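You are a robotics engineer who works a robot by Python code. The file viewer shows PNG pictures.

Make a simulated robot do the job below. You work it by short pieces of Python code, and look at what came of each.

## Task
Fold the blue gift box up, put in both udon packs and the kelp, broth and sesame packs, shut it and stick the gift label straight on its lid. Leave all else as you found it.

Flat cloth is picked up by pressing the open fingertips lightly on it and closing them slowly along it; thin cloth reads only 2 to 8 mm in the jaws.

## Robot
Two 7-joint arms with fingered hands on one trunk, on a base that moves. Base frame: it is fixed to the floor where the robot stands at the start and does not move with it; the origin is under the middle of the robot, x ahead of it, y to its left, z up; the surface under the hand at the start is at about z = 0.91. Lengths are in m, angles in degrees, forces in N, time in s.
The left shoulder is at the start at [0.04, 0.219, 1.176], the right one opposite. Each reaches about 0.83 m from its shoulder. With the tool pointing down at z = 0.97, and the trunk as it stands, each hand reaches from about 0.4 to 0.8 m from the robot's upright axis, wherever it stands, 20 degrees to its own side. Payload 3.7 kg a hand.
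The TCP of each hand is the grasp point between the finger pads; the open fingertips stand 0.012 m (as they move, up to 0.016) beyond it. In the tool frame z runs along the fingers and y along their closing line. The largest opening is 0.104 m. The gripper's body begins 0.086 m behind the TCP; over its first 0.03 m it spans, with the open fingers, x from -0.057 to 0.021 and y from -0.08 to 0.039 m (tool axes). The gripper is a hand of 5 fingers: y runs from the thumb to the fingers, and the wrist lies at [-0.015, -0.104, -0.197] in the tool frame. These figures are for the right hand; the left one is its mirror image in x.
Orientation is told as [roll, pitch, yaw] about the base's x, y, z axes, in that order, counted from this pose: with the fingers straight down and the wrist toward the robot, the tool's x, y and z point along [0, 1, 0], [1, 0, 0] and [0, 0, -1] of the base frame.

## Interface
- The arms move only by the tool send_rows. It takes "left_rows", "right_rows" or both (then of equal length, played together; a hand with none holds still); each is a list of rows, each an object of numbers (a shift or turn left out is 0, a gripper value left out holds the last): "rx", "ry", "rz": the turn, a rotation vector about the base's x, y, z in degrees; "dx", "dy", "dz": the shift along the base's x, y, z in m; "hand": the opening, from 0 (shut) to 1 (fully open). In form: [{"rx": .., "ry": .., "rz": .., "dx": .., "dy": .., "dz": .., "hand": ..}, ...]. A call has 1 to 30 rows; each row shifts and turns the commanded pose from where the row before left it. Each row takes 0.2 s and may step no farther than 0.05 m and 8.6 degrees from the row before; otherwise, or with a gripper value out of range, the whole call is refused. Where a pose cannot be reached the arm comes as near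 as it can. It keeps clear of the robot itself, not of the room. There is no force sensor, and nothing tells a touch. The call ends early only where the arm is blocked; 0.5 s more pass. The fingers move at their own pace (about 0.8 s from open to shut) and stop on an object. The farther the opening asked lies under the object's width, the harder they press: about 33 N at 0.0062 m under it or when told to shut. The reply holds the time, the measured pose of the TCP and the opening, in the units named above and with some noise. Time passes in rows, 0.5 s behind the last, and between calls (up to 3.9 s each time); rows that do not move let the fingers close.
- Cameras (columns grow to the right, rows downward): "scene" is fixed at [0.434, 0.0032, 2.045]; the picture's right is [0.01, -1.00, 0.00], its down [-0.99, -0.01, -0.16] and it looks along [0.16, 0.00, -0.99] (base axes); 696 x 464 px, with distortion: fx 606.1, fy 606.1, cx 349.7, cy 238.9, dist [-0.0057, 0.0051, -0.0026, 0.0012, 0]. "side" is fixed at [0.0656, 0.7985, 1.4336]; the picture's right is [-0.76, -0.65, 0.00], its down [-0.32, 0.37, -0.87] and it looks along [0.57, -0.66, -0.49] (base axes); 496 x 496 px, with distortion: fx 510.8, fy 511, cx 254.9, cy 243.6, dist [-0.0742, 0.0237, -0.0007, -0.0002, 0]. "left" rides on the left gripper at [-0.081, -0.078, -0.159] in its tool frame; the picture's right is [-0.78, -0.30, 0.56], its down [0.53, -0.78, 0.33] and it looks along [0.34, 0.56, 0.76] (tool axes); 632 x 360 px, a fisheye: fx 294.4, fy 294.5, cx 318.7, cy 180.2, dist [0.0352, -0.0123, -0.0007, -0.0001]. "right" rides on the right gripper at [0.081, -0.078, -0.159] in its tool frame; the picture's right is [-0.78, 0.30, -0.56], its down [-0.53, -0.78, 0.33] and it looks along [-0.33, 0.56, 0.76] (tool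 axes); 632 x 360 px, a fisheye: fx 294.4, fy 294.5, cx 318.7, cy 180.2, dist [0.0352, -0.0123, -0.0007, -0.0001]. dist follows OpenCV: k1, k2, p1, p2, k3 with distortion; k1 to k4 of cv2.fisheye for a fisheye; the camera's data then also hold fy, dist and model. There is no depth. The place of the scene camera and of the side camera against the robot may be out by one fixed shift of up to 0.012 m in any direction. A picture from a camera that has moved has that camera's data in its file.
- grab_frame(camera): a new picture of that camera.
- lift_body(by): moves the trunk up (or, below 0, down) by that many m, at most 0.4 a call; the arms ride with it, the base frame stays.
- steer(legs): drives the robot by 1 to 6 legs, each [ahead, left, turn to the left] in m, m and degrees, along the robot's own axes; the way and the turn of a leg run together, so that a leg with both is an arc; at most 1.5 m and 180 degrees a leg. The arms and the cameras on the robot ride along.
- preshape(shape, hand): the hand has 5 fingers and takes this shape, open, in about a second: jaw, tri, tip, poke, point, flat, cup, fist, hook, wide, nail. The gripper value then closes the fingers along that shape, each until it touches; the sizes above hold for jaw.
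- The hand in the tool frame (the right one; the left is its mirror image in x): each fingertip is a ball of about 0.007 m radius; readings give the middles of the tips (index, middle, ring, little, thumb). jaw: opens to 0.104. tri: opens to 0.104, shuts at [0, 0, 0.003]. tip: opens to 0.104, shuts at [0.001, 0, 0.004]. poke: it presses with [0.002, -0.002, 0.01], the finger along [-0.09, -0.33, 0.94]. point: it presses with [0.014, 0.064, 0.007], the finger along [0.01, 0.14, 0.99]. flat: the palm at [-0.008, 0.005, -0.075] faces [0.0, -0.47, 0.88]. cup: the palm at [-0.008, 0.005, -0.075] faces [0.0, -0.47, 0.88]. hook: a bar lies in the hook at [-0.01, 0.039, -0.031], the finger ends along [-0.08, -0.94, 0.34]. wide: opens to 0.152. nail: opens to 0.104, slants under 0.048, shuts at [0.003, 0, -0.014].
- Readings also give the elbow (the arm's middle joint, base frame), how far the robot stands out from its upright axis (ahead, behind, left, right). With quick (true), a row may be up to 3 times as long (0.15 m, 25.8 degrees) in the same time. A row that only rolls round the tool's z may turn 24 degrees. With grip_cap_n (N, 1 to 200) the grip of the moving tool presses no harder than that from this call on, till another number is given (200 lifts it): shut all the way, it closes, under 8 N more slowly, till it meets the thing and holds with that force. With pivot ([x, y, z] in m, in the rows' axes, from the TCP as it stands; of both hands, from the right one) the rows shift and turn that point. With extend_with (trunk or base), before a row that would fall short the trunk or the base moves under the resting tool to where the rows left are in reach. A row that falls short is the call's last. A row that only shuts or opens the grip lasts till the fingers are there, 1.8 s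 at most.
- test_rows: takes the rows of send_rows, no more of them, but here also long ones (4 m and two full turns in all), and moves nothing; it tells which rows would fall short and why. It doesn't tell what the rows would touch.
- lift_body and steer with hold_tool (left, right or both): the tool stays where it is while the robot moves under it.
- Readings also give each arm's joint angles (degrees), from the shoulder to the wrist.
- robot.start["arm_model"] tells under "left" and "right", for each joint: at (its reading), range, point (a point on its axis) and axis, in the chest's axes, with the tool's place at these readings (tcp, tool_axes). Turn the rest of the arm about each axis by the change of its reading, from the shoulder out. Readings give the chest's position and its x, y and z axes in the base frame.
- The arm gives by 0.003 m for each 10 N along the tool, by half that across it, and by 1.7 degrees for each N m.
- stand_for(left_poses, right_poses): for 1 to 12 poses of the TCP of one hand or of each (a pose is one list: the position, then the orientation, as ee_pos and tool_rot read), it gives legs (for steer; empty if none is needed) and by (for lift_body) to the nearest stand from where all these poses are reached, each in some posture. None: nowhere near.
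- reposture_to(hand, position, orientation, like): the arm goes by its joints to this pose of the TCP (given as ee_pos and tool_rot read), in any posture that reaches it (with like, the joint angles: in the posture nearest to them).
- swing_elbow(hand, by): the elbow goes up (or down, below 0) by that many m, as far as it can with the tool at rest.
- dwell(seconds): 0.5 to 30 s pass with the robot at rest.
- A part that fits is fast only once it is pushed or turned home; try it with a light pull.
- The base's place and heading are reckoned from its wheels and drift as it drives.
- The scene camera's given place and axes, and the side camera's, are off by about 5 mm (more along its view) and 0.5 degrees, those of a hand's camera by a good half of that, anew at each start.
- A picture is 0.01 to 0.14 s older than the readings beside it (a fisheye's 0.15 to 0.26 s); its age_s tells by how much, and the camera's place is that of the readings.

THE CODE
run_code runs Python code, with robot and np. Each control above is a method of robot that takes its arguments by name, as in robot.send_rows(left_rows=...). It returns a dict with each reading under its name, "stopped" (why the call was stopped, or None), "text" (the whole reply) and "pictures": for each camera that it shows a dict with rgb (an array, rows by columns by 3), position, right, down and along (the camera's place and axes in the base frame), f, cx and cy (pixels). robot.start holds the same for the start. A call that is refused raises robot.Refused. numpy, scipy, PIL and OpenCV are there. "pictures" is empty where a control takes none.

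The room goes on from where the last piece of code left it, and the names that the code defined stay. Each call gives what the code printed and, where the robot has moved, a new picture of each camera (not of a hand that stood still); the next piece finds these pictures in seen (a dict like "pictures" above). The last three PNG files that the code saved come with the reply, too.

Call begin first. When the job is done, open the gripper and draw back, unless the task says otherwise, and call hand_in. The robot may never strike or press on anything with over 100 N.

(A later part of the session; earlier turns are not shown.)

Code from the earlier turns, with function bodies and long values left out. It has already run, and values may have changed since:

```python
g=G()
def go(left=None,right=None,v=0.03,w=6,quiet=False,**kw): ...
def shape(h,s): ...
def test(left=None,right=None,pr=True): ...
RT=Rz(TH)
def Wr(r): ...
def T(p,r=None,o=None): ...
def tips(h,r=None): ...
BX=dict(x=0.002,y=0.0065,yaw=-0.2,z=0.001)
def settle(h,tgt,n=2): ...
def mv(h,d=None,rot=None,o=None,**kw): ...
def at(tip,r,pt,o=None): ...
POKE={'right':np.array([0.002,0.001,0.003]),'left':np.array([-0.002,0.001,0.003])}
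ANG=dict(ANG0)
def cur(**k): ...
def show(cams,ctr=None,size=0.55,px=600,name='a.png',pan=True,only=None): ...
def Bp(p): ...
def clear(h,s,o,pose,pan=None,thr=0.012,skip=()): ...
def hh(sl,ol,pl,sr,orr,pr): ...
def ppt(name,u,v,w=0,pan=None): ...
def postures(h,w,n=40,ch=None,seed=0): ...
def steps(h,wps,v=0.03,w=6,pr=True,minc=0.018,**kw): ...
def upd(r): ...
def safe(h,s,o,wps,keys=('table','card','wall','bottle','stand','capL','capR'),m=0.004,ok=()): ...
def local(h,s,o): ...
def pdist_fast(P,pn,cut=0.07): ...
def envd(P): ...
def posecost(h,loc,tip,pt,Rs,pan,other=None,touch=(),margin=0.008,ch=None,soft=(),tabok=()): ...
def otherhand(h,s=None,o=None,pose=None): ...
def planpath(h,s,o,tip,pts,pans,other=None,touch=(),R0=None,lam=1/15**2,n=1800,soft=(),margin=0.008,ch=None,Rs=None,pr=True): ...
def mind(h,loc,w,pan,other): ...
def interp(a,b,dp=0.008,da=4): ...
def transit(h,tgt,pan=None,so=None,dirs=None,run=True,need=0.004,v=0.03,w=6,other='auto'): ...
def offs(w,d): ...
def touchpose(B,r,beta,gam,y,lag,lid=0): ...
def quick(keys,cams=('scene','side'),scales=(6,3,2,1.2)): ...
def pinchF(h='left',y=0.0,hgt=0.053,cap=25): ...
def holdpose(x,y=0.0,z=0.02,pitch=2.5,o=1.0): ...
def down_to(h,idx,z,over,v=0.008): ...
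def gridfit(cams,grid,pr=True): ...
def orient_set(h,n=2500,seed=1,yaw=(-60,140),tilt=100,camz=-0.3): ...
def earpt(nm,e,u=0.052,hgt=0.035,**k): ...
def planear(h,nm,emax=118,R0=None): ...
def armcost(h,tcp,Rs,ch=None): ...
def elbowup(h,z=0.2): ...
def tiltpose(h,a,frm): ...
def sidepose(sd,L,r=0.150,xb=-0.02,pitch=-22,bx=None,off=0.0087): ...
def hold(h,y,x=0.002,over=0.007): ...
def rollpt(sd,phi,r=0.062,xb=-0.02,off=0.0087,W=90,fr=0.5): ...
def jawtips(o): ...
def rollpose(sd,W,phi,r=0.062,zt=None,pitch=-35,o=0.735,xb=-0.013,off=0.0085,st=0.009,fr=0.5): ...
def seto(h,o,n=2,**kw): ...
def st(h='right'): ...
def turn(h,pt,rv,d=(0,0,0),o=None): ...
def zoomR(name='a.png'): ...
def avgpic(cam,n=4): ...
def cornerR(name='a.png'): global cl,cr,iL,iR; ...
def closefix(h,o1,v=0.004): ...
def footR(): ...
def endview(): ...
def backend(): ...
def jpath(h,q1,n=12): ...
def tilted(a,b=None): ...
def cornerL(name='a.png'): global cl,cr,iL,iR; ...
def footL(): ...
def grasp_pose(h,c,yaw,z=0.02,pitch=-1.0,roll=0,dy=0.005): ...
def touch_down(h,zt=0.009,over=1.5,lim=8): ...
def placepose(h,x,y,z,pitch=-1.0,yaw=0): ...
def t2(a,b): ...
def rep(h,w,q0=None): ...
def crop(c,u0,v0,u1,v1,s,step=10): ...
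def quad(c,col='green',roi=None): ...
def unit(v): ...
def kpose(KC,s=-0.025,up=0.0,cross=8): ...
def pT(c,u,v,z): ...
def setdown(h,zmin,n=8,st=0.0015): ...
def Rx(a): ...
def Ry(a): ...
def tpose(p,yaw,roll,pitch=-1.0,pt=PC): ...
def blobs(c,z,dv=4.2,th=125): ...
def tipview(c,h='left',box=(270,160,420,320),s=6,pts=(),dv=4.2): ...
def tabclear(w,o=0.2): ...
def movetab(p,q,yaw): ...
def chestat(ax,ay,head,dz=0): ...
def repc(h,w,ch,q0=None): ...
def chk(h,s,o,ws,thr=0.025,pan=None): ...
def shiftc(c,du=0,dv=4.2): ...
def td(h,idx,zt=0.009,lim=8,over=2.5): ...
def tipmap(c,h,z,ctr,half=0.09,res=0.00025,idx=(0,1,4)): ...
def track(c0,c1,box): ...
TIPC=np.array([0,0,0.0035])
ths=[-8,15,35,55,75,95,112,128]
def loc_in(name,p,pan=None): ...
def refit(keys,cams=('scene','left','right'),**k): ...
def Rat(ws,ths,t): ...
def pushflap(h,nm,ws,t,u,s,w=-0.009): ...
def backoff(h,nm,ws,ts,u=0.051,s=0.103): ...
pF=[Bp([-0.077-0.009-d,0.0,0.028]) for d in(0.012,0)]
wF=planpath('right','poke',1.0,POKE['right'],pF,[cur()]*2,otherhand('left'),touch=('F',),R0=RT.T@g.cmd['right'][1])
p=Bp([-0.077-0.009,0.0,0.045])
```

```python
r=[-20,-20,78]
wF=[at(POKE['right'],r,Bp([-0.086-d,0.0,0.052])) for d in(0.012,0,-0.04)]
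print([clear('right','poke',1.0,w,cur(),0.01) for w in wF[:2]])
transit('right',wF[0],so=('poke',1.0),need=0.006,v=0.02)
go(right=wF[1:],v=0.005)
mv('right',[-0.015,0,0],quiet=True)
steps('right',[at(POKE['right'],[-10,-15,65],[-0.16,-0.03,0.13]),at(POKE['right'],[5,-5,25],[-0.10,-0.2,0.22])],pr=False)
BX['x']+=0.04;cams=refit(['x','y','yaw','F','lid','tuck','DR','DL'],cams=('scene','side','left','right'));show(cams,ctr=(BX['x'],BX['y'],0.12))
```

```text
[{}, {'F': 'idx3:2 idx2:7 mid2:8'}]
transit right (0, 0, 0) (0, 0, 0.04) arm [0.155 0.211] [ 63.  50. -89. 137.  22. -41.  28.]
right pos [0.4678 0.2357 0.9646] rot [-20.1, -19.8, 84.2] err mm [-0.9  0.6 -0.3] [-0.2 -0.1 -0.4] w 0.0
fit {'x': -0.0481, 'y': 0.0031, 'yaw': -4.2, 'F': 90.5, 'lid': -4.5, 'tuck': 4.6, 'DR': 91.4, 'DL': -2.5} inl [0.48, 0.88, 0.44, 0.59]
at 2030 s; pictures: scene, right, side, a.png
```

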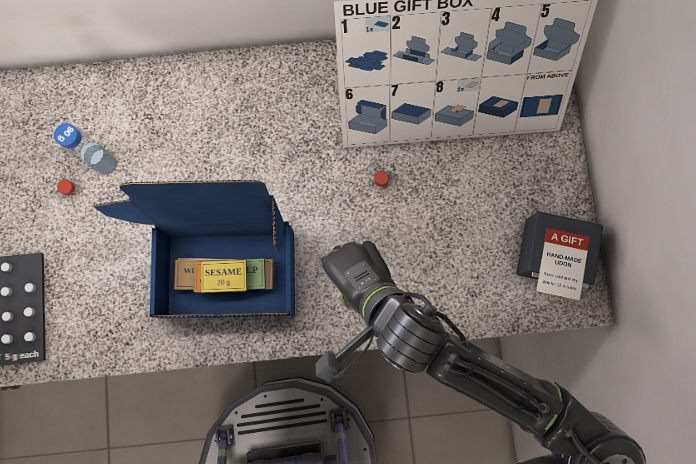

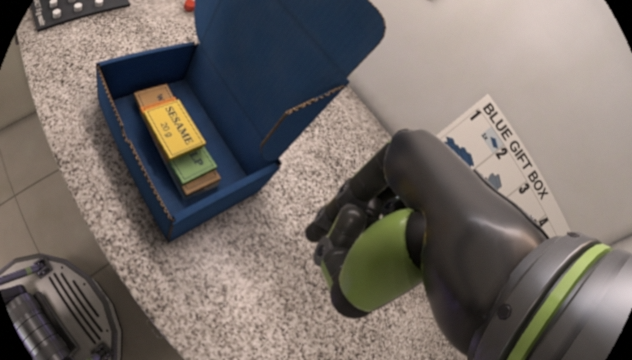

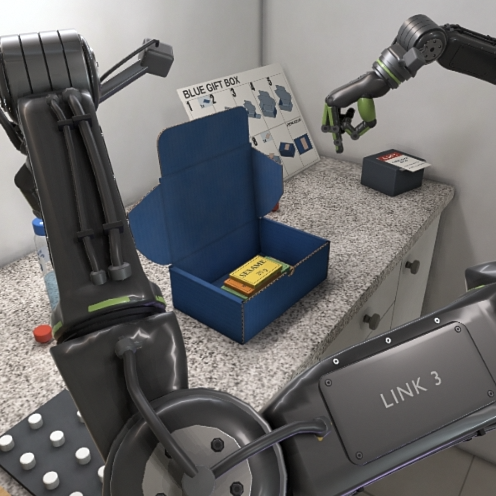

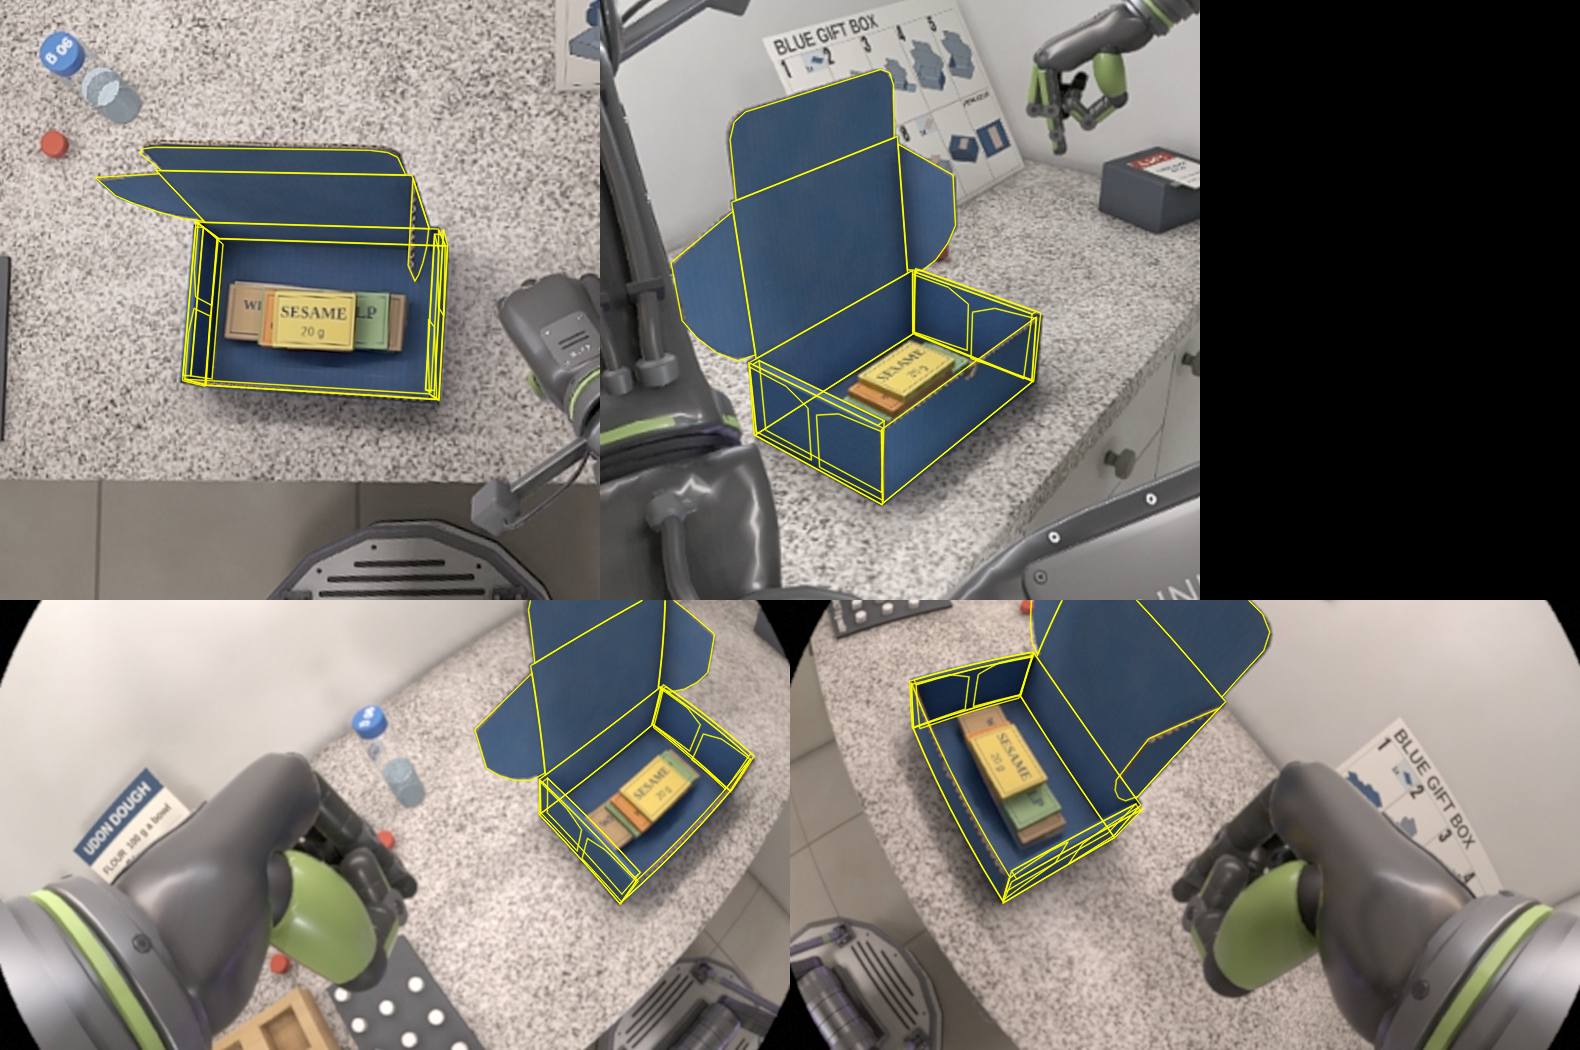

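```python
pr_=tpose(ppt('tuck',0.042,0.025,0),BX['yaw'],20,pitch=0,pt=TIPC)
print(repc('right',pr_,None),clear('right','jaw',0.4,pr_,cur(),0.015))
oth=otherhand('right','jaw',0.03,pr_)
ptsL=[ppt('DL',0.05,-0.103,-0.009,cur(DL=t)) for t in[-12]+ths[1:]]
wL=planpath('left','poke',1.0,POKE['left'],ptsL,[cur(DL=max(t,ANG['DL'])) for t in ths],oth,touch=('DL',),R0=RT.T@Wr([-28,16,-25]))
q=None
for w in wL:
    r=repc('left',w,None,q);q=r[0];print(r,hh('poke',1.0,w,'jaw',0.03,pr_))
```

```text
(array([100.,  22., -79.,  83.,  69., -76.,  76.]), 0.0001, 'E', array([-0.198, -0.301,  0.371]), 'W', array([-0.064, -0.054,  0.453]), {}) {}
[-33.  30.  -3.] c0.0 {}
[-34.  30.  -2.] c0.0 {'DL': 'idx3:1'}
[-36.  28.  -2.] c0.0 {'DL': 'idx3:1'}
[-37.  27.  -0.] c0.0 {'DL': 'idx3:1'}
[-38.  26.   0.] c0.0 {'DL': 'idx3:1'}
[-39.  25.   2.] c0.0 {'DL': 'idx3:1'}
[-39.  23.   3.] c0.0 {'DL': 'idx3:1'}
[-40.  23.   4.] c0.0 {'DL': 'idx3:1 idx2:4'}
(array([ 83.,  19., -51.,  41.,  80., -92.,  33.]), 0.0, 'E', array([-0.213,  0.322,  0.291]), 'W', array([0.066, 0.275, 0.371]), {}) (134, 'th2', 'idx3')
(array([ 79.,  25., -49.,  56.,  81., -92.,  41.]), 0.0, 'E', array([-0.229,  0.357,  0.269]), 'W', array([0.036, 0.284, 0.371]), {}) (132, 'cam', 'cam')
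(array([ 75.,  29., -47.,  66.,  82., -91.,  46.]), 0.0, 'E', array([-0.242,  0.377,  0.253]), 'W', array([0.012, 0.286, 0.368]), {}) (122, 'cam', 'cam')
(array([ 72.,  32., -46.,  74.,  82., -90.,  52.]), 0.0, 'E', array([-0.251,  0.389,  0.243]), 'W', array([-0.01 ,  0.278,  0.368]), {}) (108, 'cam', 'cam')
(array([ 70.,  33., -45.,  81.,  81., -87.,  57.]), 0.0, 'E', array([-0.259,  0.395,  0.233]), 'W', array([-0.029,  0.268,  0.364]), {}) (95, 'cam', 'cam')
(array([ 69.,  33., -46.,  85.,  79., -86.,  62.]), 0.0, 'E', array([-0.26 ,  0.394,  0.228]), 'W', array([-0.041,  0.253,  0.363]), {}) (81, 'cam', 'cam')
(array([ 68.,  32., -46.,  88.,  77., -84.,  65.]), 0.0, 'E', array([-0.259,  0.392,  0.225]), 'W', array([-0.05 ,  0.237,  0.361]), {}) (68, 'cam', 'cam')
(array([ 68.,  31., -47.,  88.,  75., -83.,  68.]), 0.0, 'E', array([-0.255,  0.384,  0.222]), 'W', array([-0.05 ,  0.225,  0.359]), {}) (60, 'cam', 'cam')
at 2030 s; pictures: none, as the robot has not moved
```

```python
transit('left',(wL[0][0]+RT@[0.005,0,0],wL[0][1],None),so=('poke',1.0),need=0.008)
steps('right',[T([-0.08,-0.2,0.33],[15,0,5],None)],pr=False)
shape('right','jaw');seto('right',0.4,grip_cap_n=200)
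up=(pr_[0]+RT@[0,-0.01,0.06],pr_[1],None)
transit('right',up,so=('jaw',0.4),need=0.012)
go(right=pr_,v=0.012);settle('right',pr_)
print(tips('right').round(4),tips('left')[0].round(4),ptsL[0].round(4),g.last['left_fingertips'][0])
```

```text
transit left (0, 0, 0) (0, 0, 0.04) arm [0.221 0.868] [ 83.  18. -49.  41.  78. -92.  33.]
transit right (0, 0, 0) (0, 0, 0) arm [0.32  0.344] [108.  22. -79.  80.  76. -78.  73.]
right pos [0.6444 0.271  1.1828] rot [19.8, 0.5, 2.4] err mm [-1.5  1.6 -0.4] [-0.2  0.5  0. ] w 0.0423
[[ 0.0741  0.0248  0.2724]
 [ 0.0726  0.0089  0.2667]
 [ 0.0714 -0.0074  0.2652]
 [ 0.0737 -0.0264  0.2712]
 [ 0.0185  0.0226  0.2717]] [0.0758 0.1551 0.1805] [0.0699 0.1519 0.1804] [-0.0022, 0.0006, 0.0031]
at 2048 s; pictures: scene, right, left, side
```

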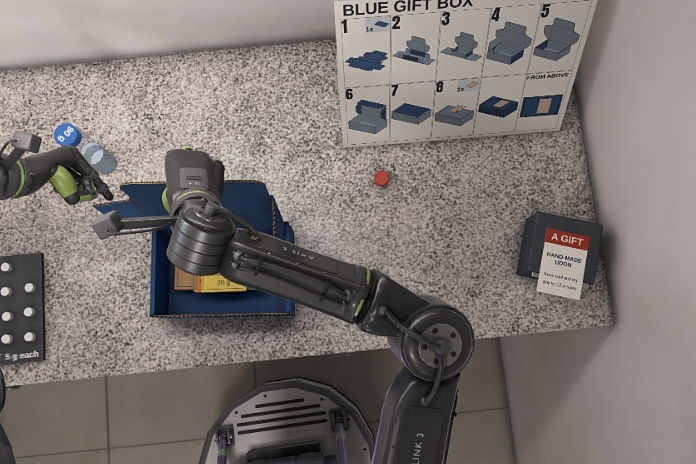

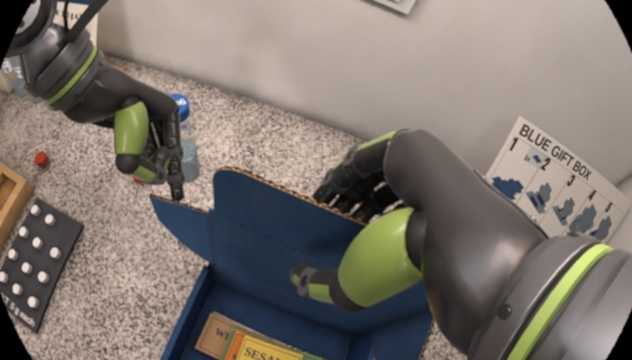

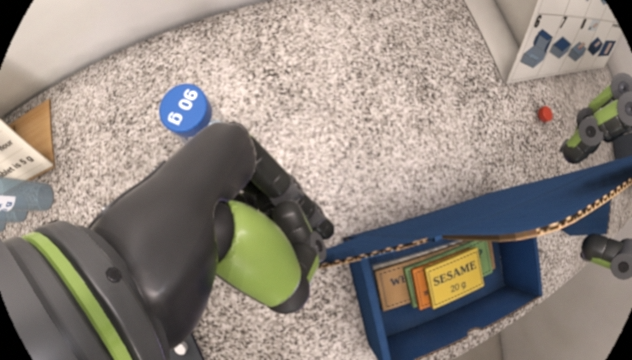

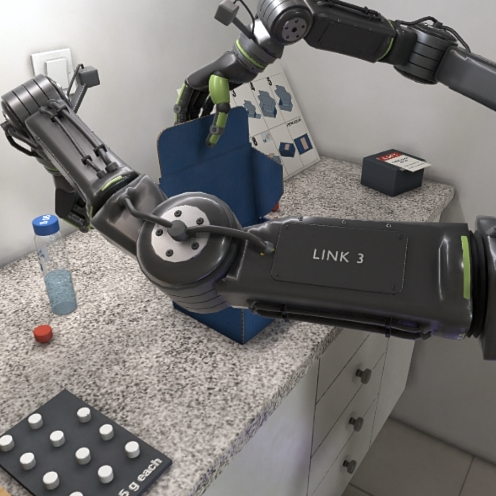

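```python
seto('right',0.0,n=5,grip_cap_n=22);mv('right',[0.001,0,-0.0008],quiet=True)
cams=refit(['x','y','yaw','lid','tuck','DL'])
for t in(12,28,42,55):
    cams=pushflap('left','DL',wL,t,0.052,-0.106)
    if BX['x']<-0.09: break
show(cams,ctr=(BX['x'],BX['y'],0.12))
```

```text
fit {'x': -0.0464, 'y': 0.0054, 'yaw': -7.2, 'lid': -0.8, 'tuck': -1.0, 'DL': 1.0} inl [0.29, 0.53, 0.56]
fit {'x': -0.0477, 'y': 0.0063, 'yaw': -5.9, 'lid': -2.1, 'tuck': 1.2, 'DL': 3.4} inl [0.26, 0.51, 0.39]
  tip [ 0.0495 -0.109  -0.0033]
fit {'x': -0.0568, 'y': 0.0055, 'yaw': -3.6, 'lid': -4.8, 'tuck': 1.7, 'DL': 12.7} inl [0.33, 0.48, 0.32]
  tip [ 0.0509 -0.1101 -0.0042]
fit {'x': -0.0597, 'y': 0.0048, 'yaw': -3.3, 'lid': -4.2, 'tuck': -3.4, 'DL': 32.5} inl [0.37, 0.44, 0.39]
  tip [ 0.0495 -0.1081 -0.0048]
fit {'x': -0.0591, 'y': 0.0034, 'yaw': -3.4, 'lid': -5.1, 'tuck': -0.5, 'DL': 53.3} inl [0.34, 0.43, 0.31]
  tip [ 0.0538 -0.1067 -0.0102]
at 2058 s; pictures: scene, right, left, side, a.png
```

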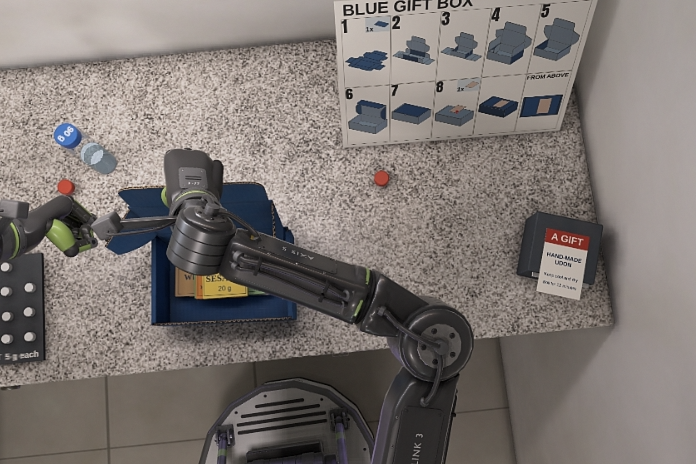

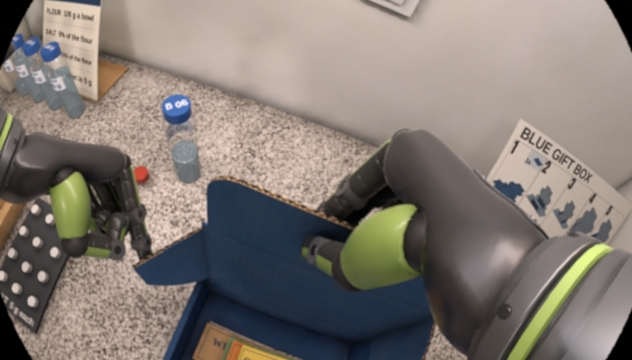

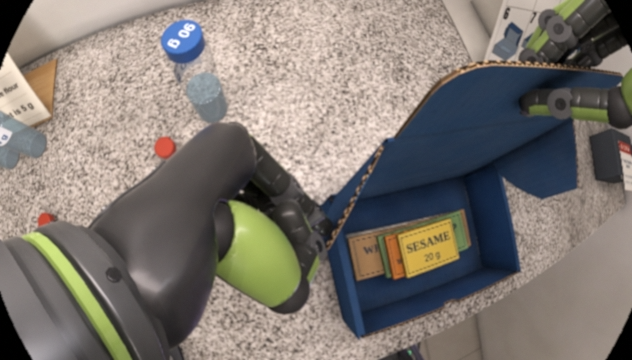

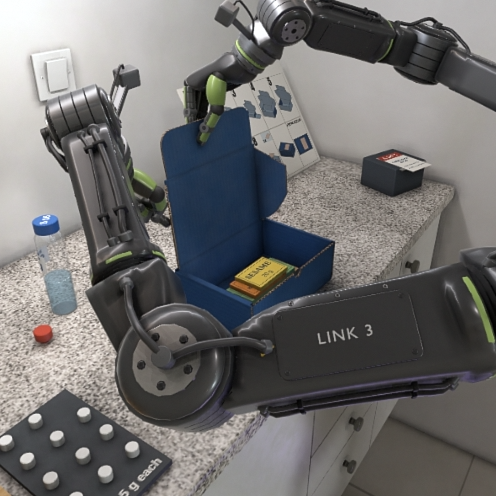

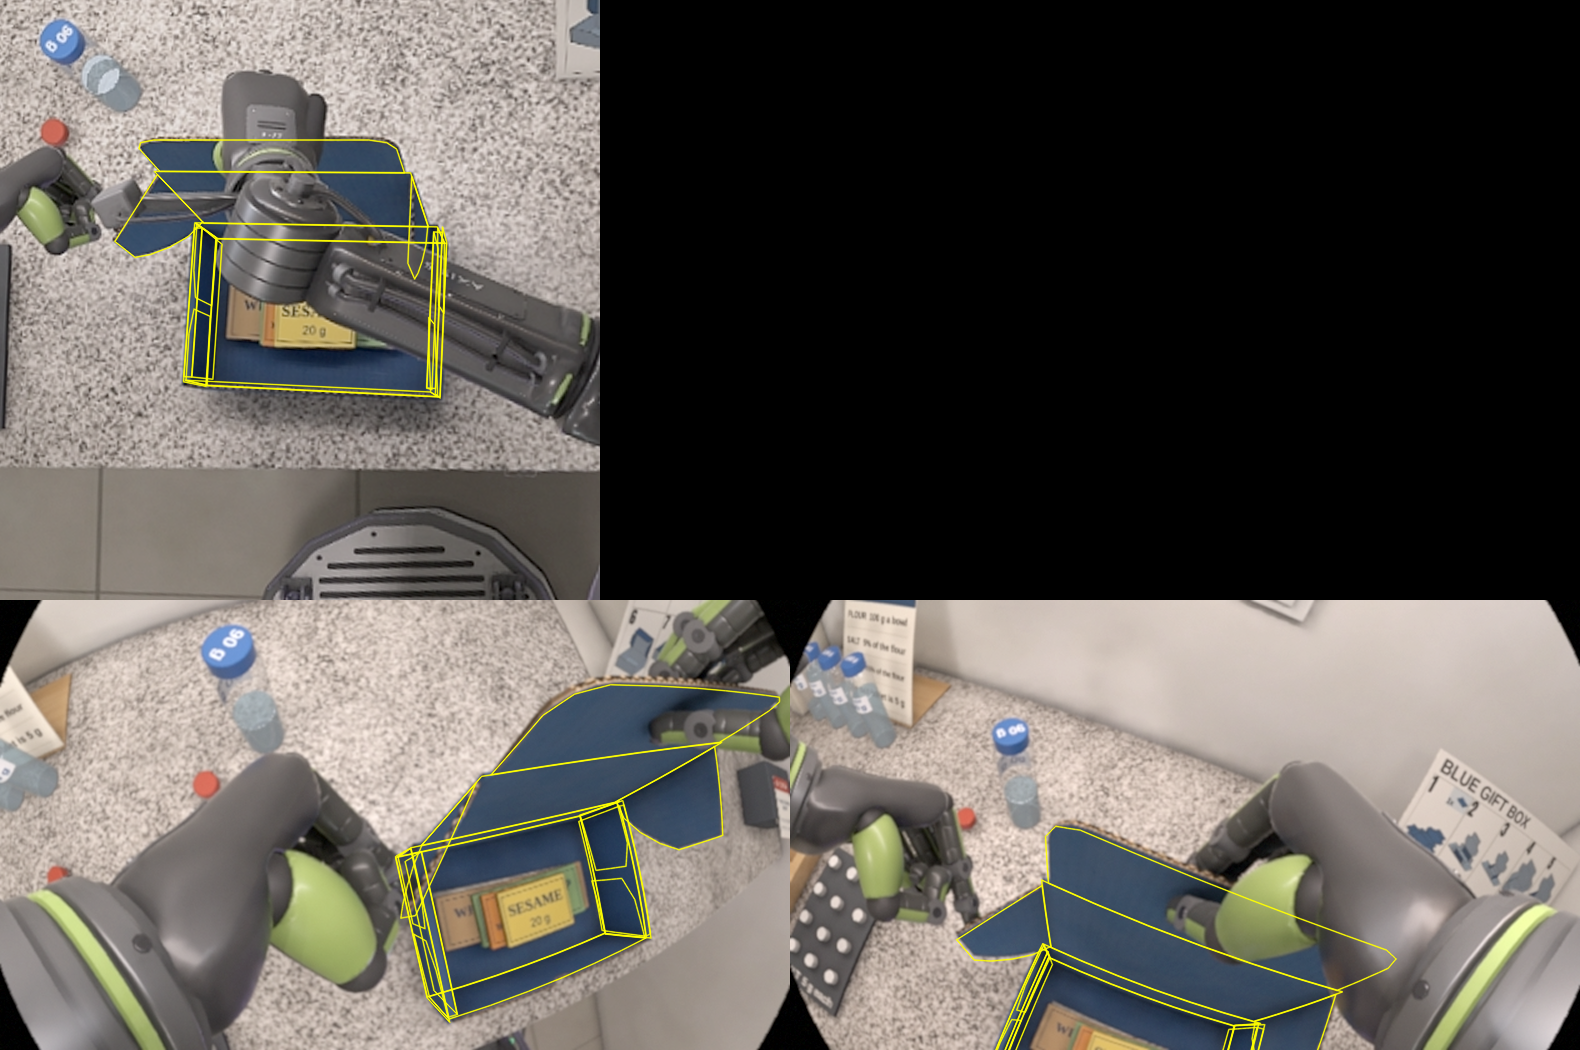

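```python
for t in(72,88,104,118,130):
    cams=pushflap('left','DL',wL,t,0.052,-0.106)
    if BX['x']<-0.095: break
upd(robot.dwell(seconds=2))
backoff('left','DL',wL,[115,98,80,62],0.052,-0.106)
ANG['DL']=95;cams=refit(['x','y','yaw','lid','tuck','DL','DR'])
upd(robot.dwell(seconds=3));cams=refit(['x','y','yaw','lid','tuck','DL','DR'],cams=('scene','side','left','right'))
show(cams,ctr=(BX['x'],BX['y'],0.12))
```

```text
fit {'x': -0.0588, 'y': 0.0018, 'yaw': -3.6, 'lid': -5.4, 'tuck': 0.9, 'DL': 70.2} inl [0.4, 0.48, 0.14]
  tip [ 0.0537 -0.11   -0.0098]
fit {'x': -0.0594, 'y': -0.0015, 'yaw': -3.8, 'lid': -4.4, 'tuck': -2.9, 'DL': 85.3} inl [0.23, 0.47, 0.1]
  tip [ 0.0528 -0.1111 -0.0107]
fit {'x': -0.0609, 'y': -0.001, 'yaw': -4.1, 'lid': -6.1, 'tuck': 1.2, 'DL': 101.7} inl [0.19, 0.46, 0.16]
  tip [ 0.0533 -0.1063 -0.0083]
fit {'x': -0.064, 'y': 0.0075, 'yaw': -7.4, 'lid': -8.6, 'tuck': 6.6, 'DL': 116.9} inl [0.32, 0.41, 0.27]
  tip [ 0.0585 -0.105  -0.0054]
fit {'x': -0.0608, 'y': 0.0062, 'yaw': -6.6, 'lid': -7.7, 'tuck': 6.2, 'DL': 130.6} inl [0.27, 0.45, 0.38]
  tip [ 0.0545 -0.1075 -0.0105]
fit {'x': -0.0582, 'y': 0.0108, 'yaw': -7.1, 'lid': -6.0, 'tuck': 5.0, 'DL': 97.3, 'DR': 99.8} inl [0.33, 0.48, 0.35]
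fit {'x': -0.0576, 'y': 0.0104, 'yaw': -7.9, 'lid': -6.4, 'tuck': 5.0, 'DL': 98.0, 'DR': 92.0} inl [0.3, 0.96, 0.45, 0.39]
at 2071 s; pictures: scene, left, side, a.png
```

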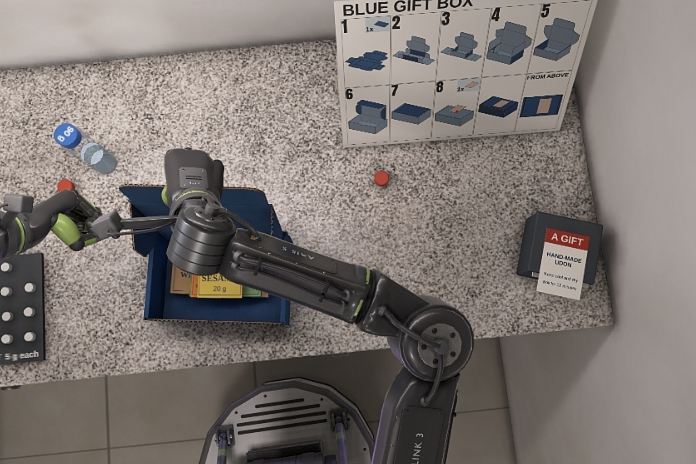

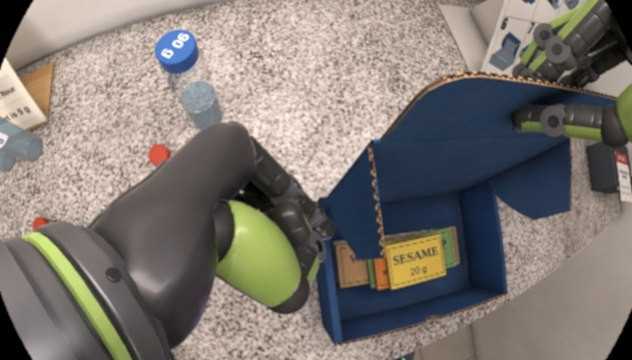

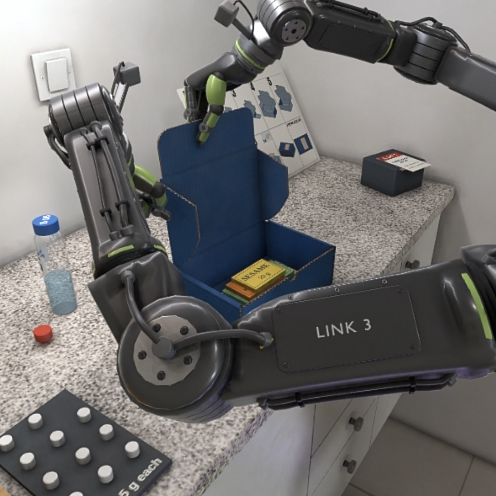

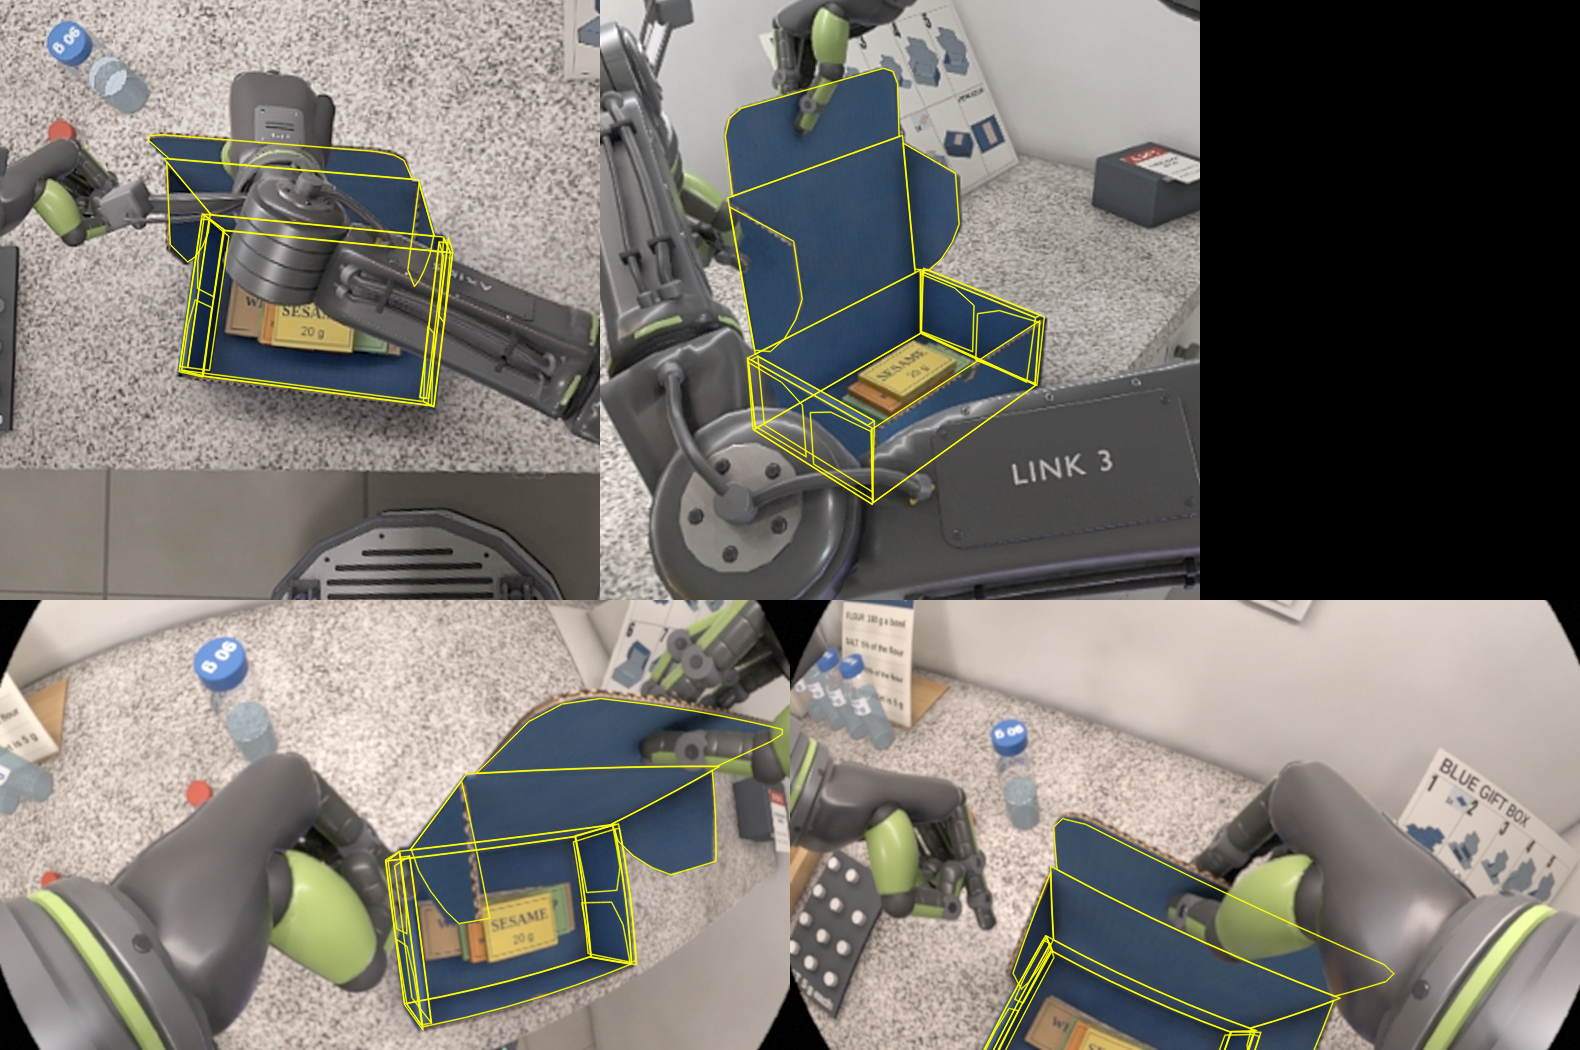

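```python
steps('left',[at(POKE['left'],[-30,15,-15],[-0.03,0.22,0.22]),at(POKE['left'],[-25,-5,-35],[-0.02,0.26,0.24])],pr=False)
seto('right',0.25,n=3,grip_cap_n=200)
cams=refit(['x','y','yaw','lid','tuck','DL','DR'],cams=('scene','side','left','right'))
AT=0.047;VT=0.008
def tuckpose(phi,t,lead,roll=-8):
    pan=cur(lid=phi,tuck=t);psi=phi+t+ANG['B']-90
    return tpose(ppt('tuck',AT,VT,0,pan),BX['yaw'],roll,pitch=-(psi+lead),pt=TIPC),pan
seq=[(ANG['lid'],ANG['tuck'],0),(-6,15,8),(-6,30,10),(-7,50,5),(-8,70,-3),(-9,88,-9),(-10,105,-14)]
q=None;ws=[]
for s in seq:
    w,pan=tuckpose(*s);ws.append(w);r=repc('right',w,None,q);q=r[0];print(s,r,clear('right','jaw',0.05,w,pan,0.015))
print(test(right=ws,pr=False)[:200])
```

```text
fit {'x': -0.0552, 'y': 0.0085, 'yaw': -7.9, 'lid': -5.1, 'tuck': 3.3, 'DL': 96.3, 'DR': 95.9} inl [0.25, 0.82, 0.67, 0.38]
(-5.119963202933852, 3.3344212831698528, 0) (array([111.,   7., -91.,  66.,  74., -93.,  64.]), 0.0001, 'E', array([-0.2  , -0.219,  0.427]), 'W', array([-0.052,  0.029,  0.48 ]), {}) {'tuck': 'mid3:1 idx3:1 th3:2'}
(-6, 15, 8) (array([113.,  11., -97.,  87.,  59., -91.,  83.]), 0.0, 'E', array([-0.205, -0.242,  0.437]), 'W', array([-0.119,  0.039,  0.438]), {}) {'tuck': 'mid3:1 ring3:1 lit3:1'}
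(-6, 30, 10) (array([ 114.,   10., -104.,  101.,   44.,  -96.,   99.]), 0.0, 'E', array([-0.206, -0.239,  0.44 ]), 'W', array([-0.171,  0.046,  0.382]), {}) {'tuck': 'lit3:0 ring3:1 mid3:1'}
(-7, 50, 5) (array([ 113.,    7., -112.,  107.,   31., -104.,  111.]), 0.0, 'E', array([-0.202, -0.221,  0.434]), 'W', array([-0.202,  0.05 ,  0.322]), {}) {'tuck': 'mid3:1 idx3:1 ring3:2'}
(-8, 70, -3) (array([ 111.,    3., -119.,  109.,   21., -113.,  119.]), 0.0002, 'E', array([-0.197, -0.198,  0.419]), 'W', array([-0.217,  0.052,  0.267]), {}) {'tuck': 'idx3:1 mid3:1 th3:2'}
(-9, 88, -9) (array([ 118.,  -13., -138.,  106.,   32., -114.,  142.]), 0.0, 'E', array([-0.223, -0.12 ,  0.447]), 'W', array([-0.218,  0.052,  0.21 ]), {}) {'tuck': 'idx3:1 mid3:1 th3:2'}
(-10, 105, -14) (array([ 119.,  -22., -146.,  101.,   39., -114.,  150.]), 0.0232, 'E', array([-0.24 , -0.073,  0.44 ]), 'W', array([-0.212,  0.065,  0.183]), {}) {'tuck': 'idx3:1 mid3:1 th3:1'}
every row is in reach
right fingertips at the last pose, as now bent (base frame): [[0.609, 0.26, 1.152], [0.607, 0.243, 1.152], [0.6, 0.227, 1.154], [0.586, 0.214, 1.158], [0.6, 0.254, 1.112]]
at 2077 s; pictures: scene, right, left, side
```

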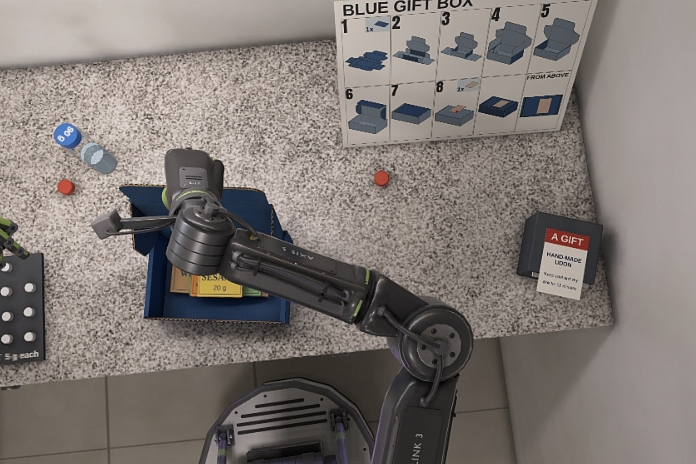

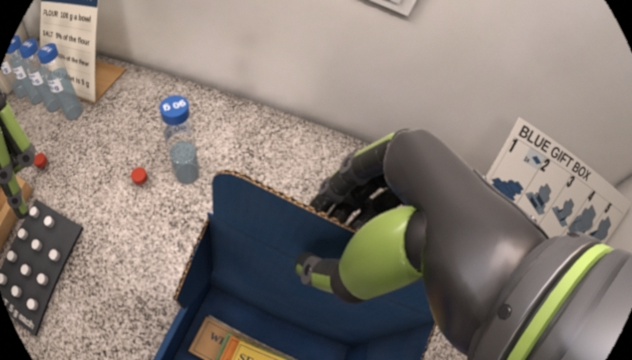

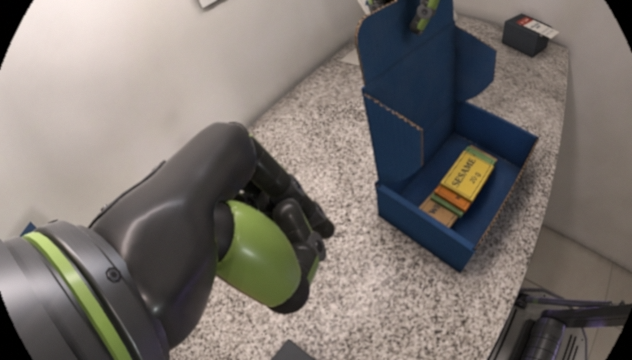

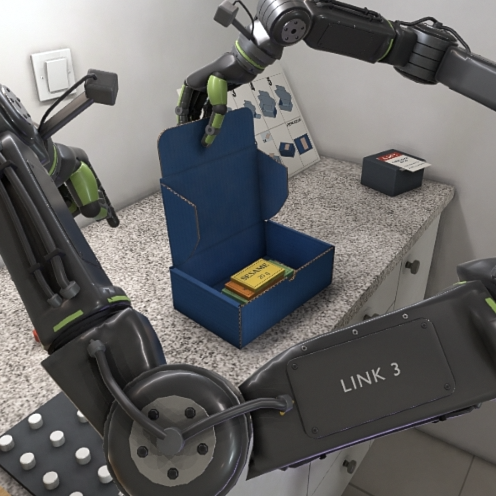

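```python
for roll in(5,10):
    q=[85,30,-65,85,65,-85,65];ws=[]
    for s in seq:
        w,pan=tuckpose(*s,roll=roll);ws.append(w);r=repc('right',w,None,q);q=r[0];print(roll,s[1],r)
    print(test(right=ws,pr=False)[:60])
P=postures('right',ws[-1],30)
for q,E,m in P[::2]: print(q.round(0),E.round(3),round(m))
```

```text
5 3.3344212831698528 (array([ 98.,  13., -70.,  75.,  60., -96.,  67.]), 0.0, 'E', array([-0.186, -0.254,  0.364]), 'W', array([-0.058, -0.016,  0.478]), {})
5 15 (array([ 97.,  18., -76.,  95.,  45., -94.,  80.]), 0.0, 'E', array([-0.19 , -0.281,  0.356]), 'W', array([-0.125, -0.007,  0.436]), {})
5 30 (array([ 96.,  20., -84., 108.,  27., -96.,  91.]), 0.0, 'E', array([-0.191, -0.291,  0.348]), 'W', array([-0.176,  0.001,  0.38 ]), {})
5 50 (array([  94.,   19.,  -93.,  115.,    9., -101.,   98.]), 0.0, 'E', array([-0.189, -0.287,  0.337]), 'W', array([-0.207,  0.005,  0.32 ]), {})
5 70 (array([  92.,   18., -102.,  116.,   -6., -106.,  103.]), 0.0001, 'E', array([-0.187, -0.279,  0.322]), 'W', array([-0.221,  0.007,  0.265]), {})
5 88 (array([  90.,   15., -111.,  114.,  -20., -110.,  107.]), 0.0001, 'E', array([-0.184, -0.267,  0.308]), 'W', array([-0.222,  0.007,  0.209]), {})
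5 105 (array([  87.,   12., -119.,  107.,  -32., -114.,  111.]), 0.0001, 'E', array([-0.183, -0.252,  0.291]), 'W', array([-0.212,  0.005,  0.153]), {})
every row is in reach
right fingertips at the last pose, as 
10 3.3344212831698528 (array([ 96.,  16., -68.,  79.,  61., -94.,  70.]), 0.0, 'E', array([-0.187, -0.269,  0.355]), 'W', array([-0.061, -0.033,  0.474]), {})
10 15 (array([ 95.,  21., -74.,  98.,  44., -91.,  82.]), 0.0, 'E', array([-0.192, -0.296,  0.345]), 'W', array([-0.126, -0.024,  0.432]), {})
10 30 (array([ 93.,  23., -82., 111.,  25., -92.,  92.]), 0.0, 'E', array([-0.194, -0.307,  0.335]), 'W', array([-0.177, -0.017,  0.377]), {})
10 50 (array([ 91.,  23., -91., 117.,   6., -96.,  98.]), 0.0, 'E', array([-0.193, -0.306,  0.321]), 'W', array([-0.207, -0.012,  0.318]), {})
10 70 (array([  89.,   22.,  -99.,  119.,  -10., -100.,  102.]), 0.0002, 'E', array([-0.192, -0.3  ,  0.305]), 'W', array([-0.221, -0.011,  0.264]), {})
10 88 (array([  86.,   20., -107.,  116.,  -26., -104.,  106.]), 0.0002, 'E', array([-0.19 , -0.291,  0.289]), 'W', array([-0.222, -0.01 ,  0.208]), {})
10 105 (array([  83.,   18., -115.,  109.,  -39., -107.,  109.]), 0.0001, 'E', array([-0.19 , -0.28 ,  0.271]), 'W', array([-0.21 , -0.012,  0.153]), {})
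every row is in reach
right fingertips at the last pose, as 
[ 10. -10. -30. 109. -90. -27.  73.] [-0.429 -0.147  0.011] 13
[ 18.   2. -41. 109. -82. -42.  75.] [-0.385 -0.205  0.018] 25
[   5.  -19.  -23.  109. -100.  -16.   75.] [-0.457 -0.101  0.02 ] 4
[   5.  -19.  -23.  109. -100.  -16.   75.] [-0.457 -0.101  0.02 ] 4
[   5.  -19.  -23.  109. -100.  -15.   75.] [-0.457 -0.1    0.02 ] 4
[   5.  -19.  -23.  110. -100.  -15.   76.] [-0.458 -0.098  0.021] 4
[   4.  -22.  -21.  109.   74.   12. -101.] [-0.464 -0.086  0.025] 1
[   4.  -22.  -21.  109.   74.   12. -101.] [-0.464 -0.086  0.025] 1
[   4.  -22.  -21.  109.   74.   12. -101.] [-0.464 -0.086  0.025] 1
[ 27.  11. -52. 109. -76. -55.  78.] [-0.341 -0.249  0.041] 34
[ 42.  19. -69. 109. -67. -72.  84.] [-0.284 -0.29   0.093] 35
[ 53.  22. -81. 109. -61. -82.  89.] [-0.252 -0.302  0.134] 33
[ 63.  22. -92. 109. -55. -91.  95.] [-0.226 -0.304  0.177] 24
[  94.   11. -127.  109.  153.  114.  -59.] [-0.181 -0.248  0.325] 1
at 2077 s; pictures: scene, side
```

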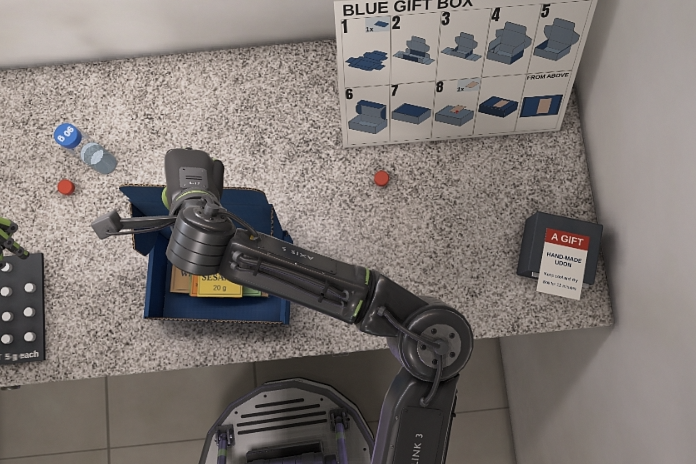

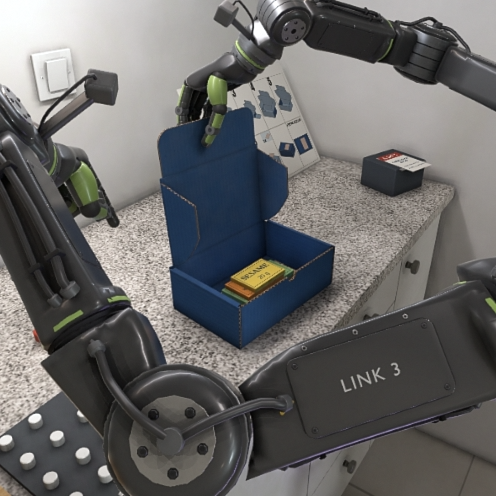

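```python
wsT=[tuckpose(*s,roll=8)[0] for s in seq]
go(right=wsT[0],v=0.01,w=3,quiet=True);settle('right',wsT[0])
seto('right',0.0,n=5,grip_cap_n=25)
KE_=['x','y','yaw','lid','tuck']
for i in(1,2,3):
    steps('right',[wsT[i]],v=0.005,w=3);ANG['tuck']=seq[i][1]-3
    cams=refit(KE_,cams=('scene','side','left'),scales=(8,4,2,1.2));print(g.last['right_gripper_width'],[loc_in('tuck',t).round(4) for t in tips('right')[[0,1,4]]])
show(cams,ctr=(BX['x'],BX['y'],0.12))
```

```text
[109.  21. -91.  97.  56. -82.  89.] [-0.21 -0.3   0.41] (np.float64(0.32), np.float64(0.347)) [-2.8  0.6  1.4] [-0.1  0.3  0.4]
fit {'x': -0.061, 'y': 0.0131, 'yaw': -10.9, 'lid': -5.5, 'tuck': 12.6} inl [0.39, 0.71, 0.66]
0.0 [array([ 0.0481,  0.0167, -0.009 ]), array([ 0.047 , -0.0014, -0.0081]), array([0.048 , 0.0097, 0.0039])]
[108.  21. -97. 110.  36. -88. 103.] [-0.21 -0.3   0.41] (np.float64(0.321), np.float64(0.347)) [-2.8  0.6  2. ] [-0.   0.4 -0. ]
fit {'x': -0.0623, 'y': 0.0157, 'yaw': -11.8, 'lid': -4.5, 'tuck': 22.4} inl [0.41, 0.79, 0.68]
0.0 [array([ 0.0468,  0.0149, -0.0096]), array([ 0.0461, -0.0031, -0.0104]), array([0.0446, 0.0083, 0.0019])]
[ 107.   19. -106.  117.   18.  -96.  112.] [-0.2  -0.29  0.4 ] (np.float64(0.271), np.float64(0.359)) [-2.7  2.1  4.7] [-0.2 -0.3 -0. ]
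fit {'x': -0.0623, 'y': 0.0162, 'yaw': -12.0, 'lid': -5.4, 'tuck': 39.7} inl [0.48, 0.8, 0.66]
0.0 [array([ 0.0464,  0.015 , -0.0087]), array([ 0.0441, -0.0016, -0.0105]), array([0.0446, 0.0082, 0.002 ])]
at 2086 s; pictures: scene, right, side, a.png
```

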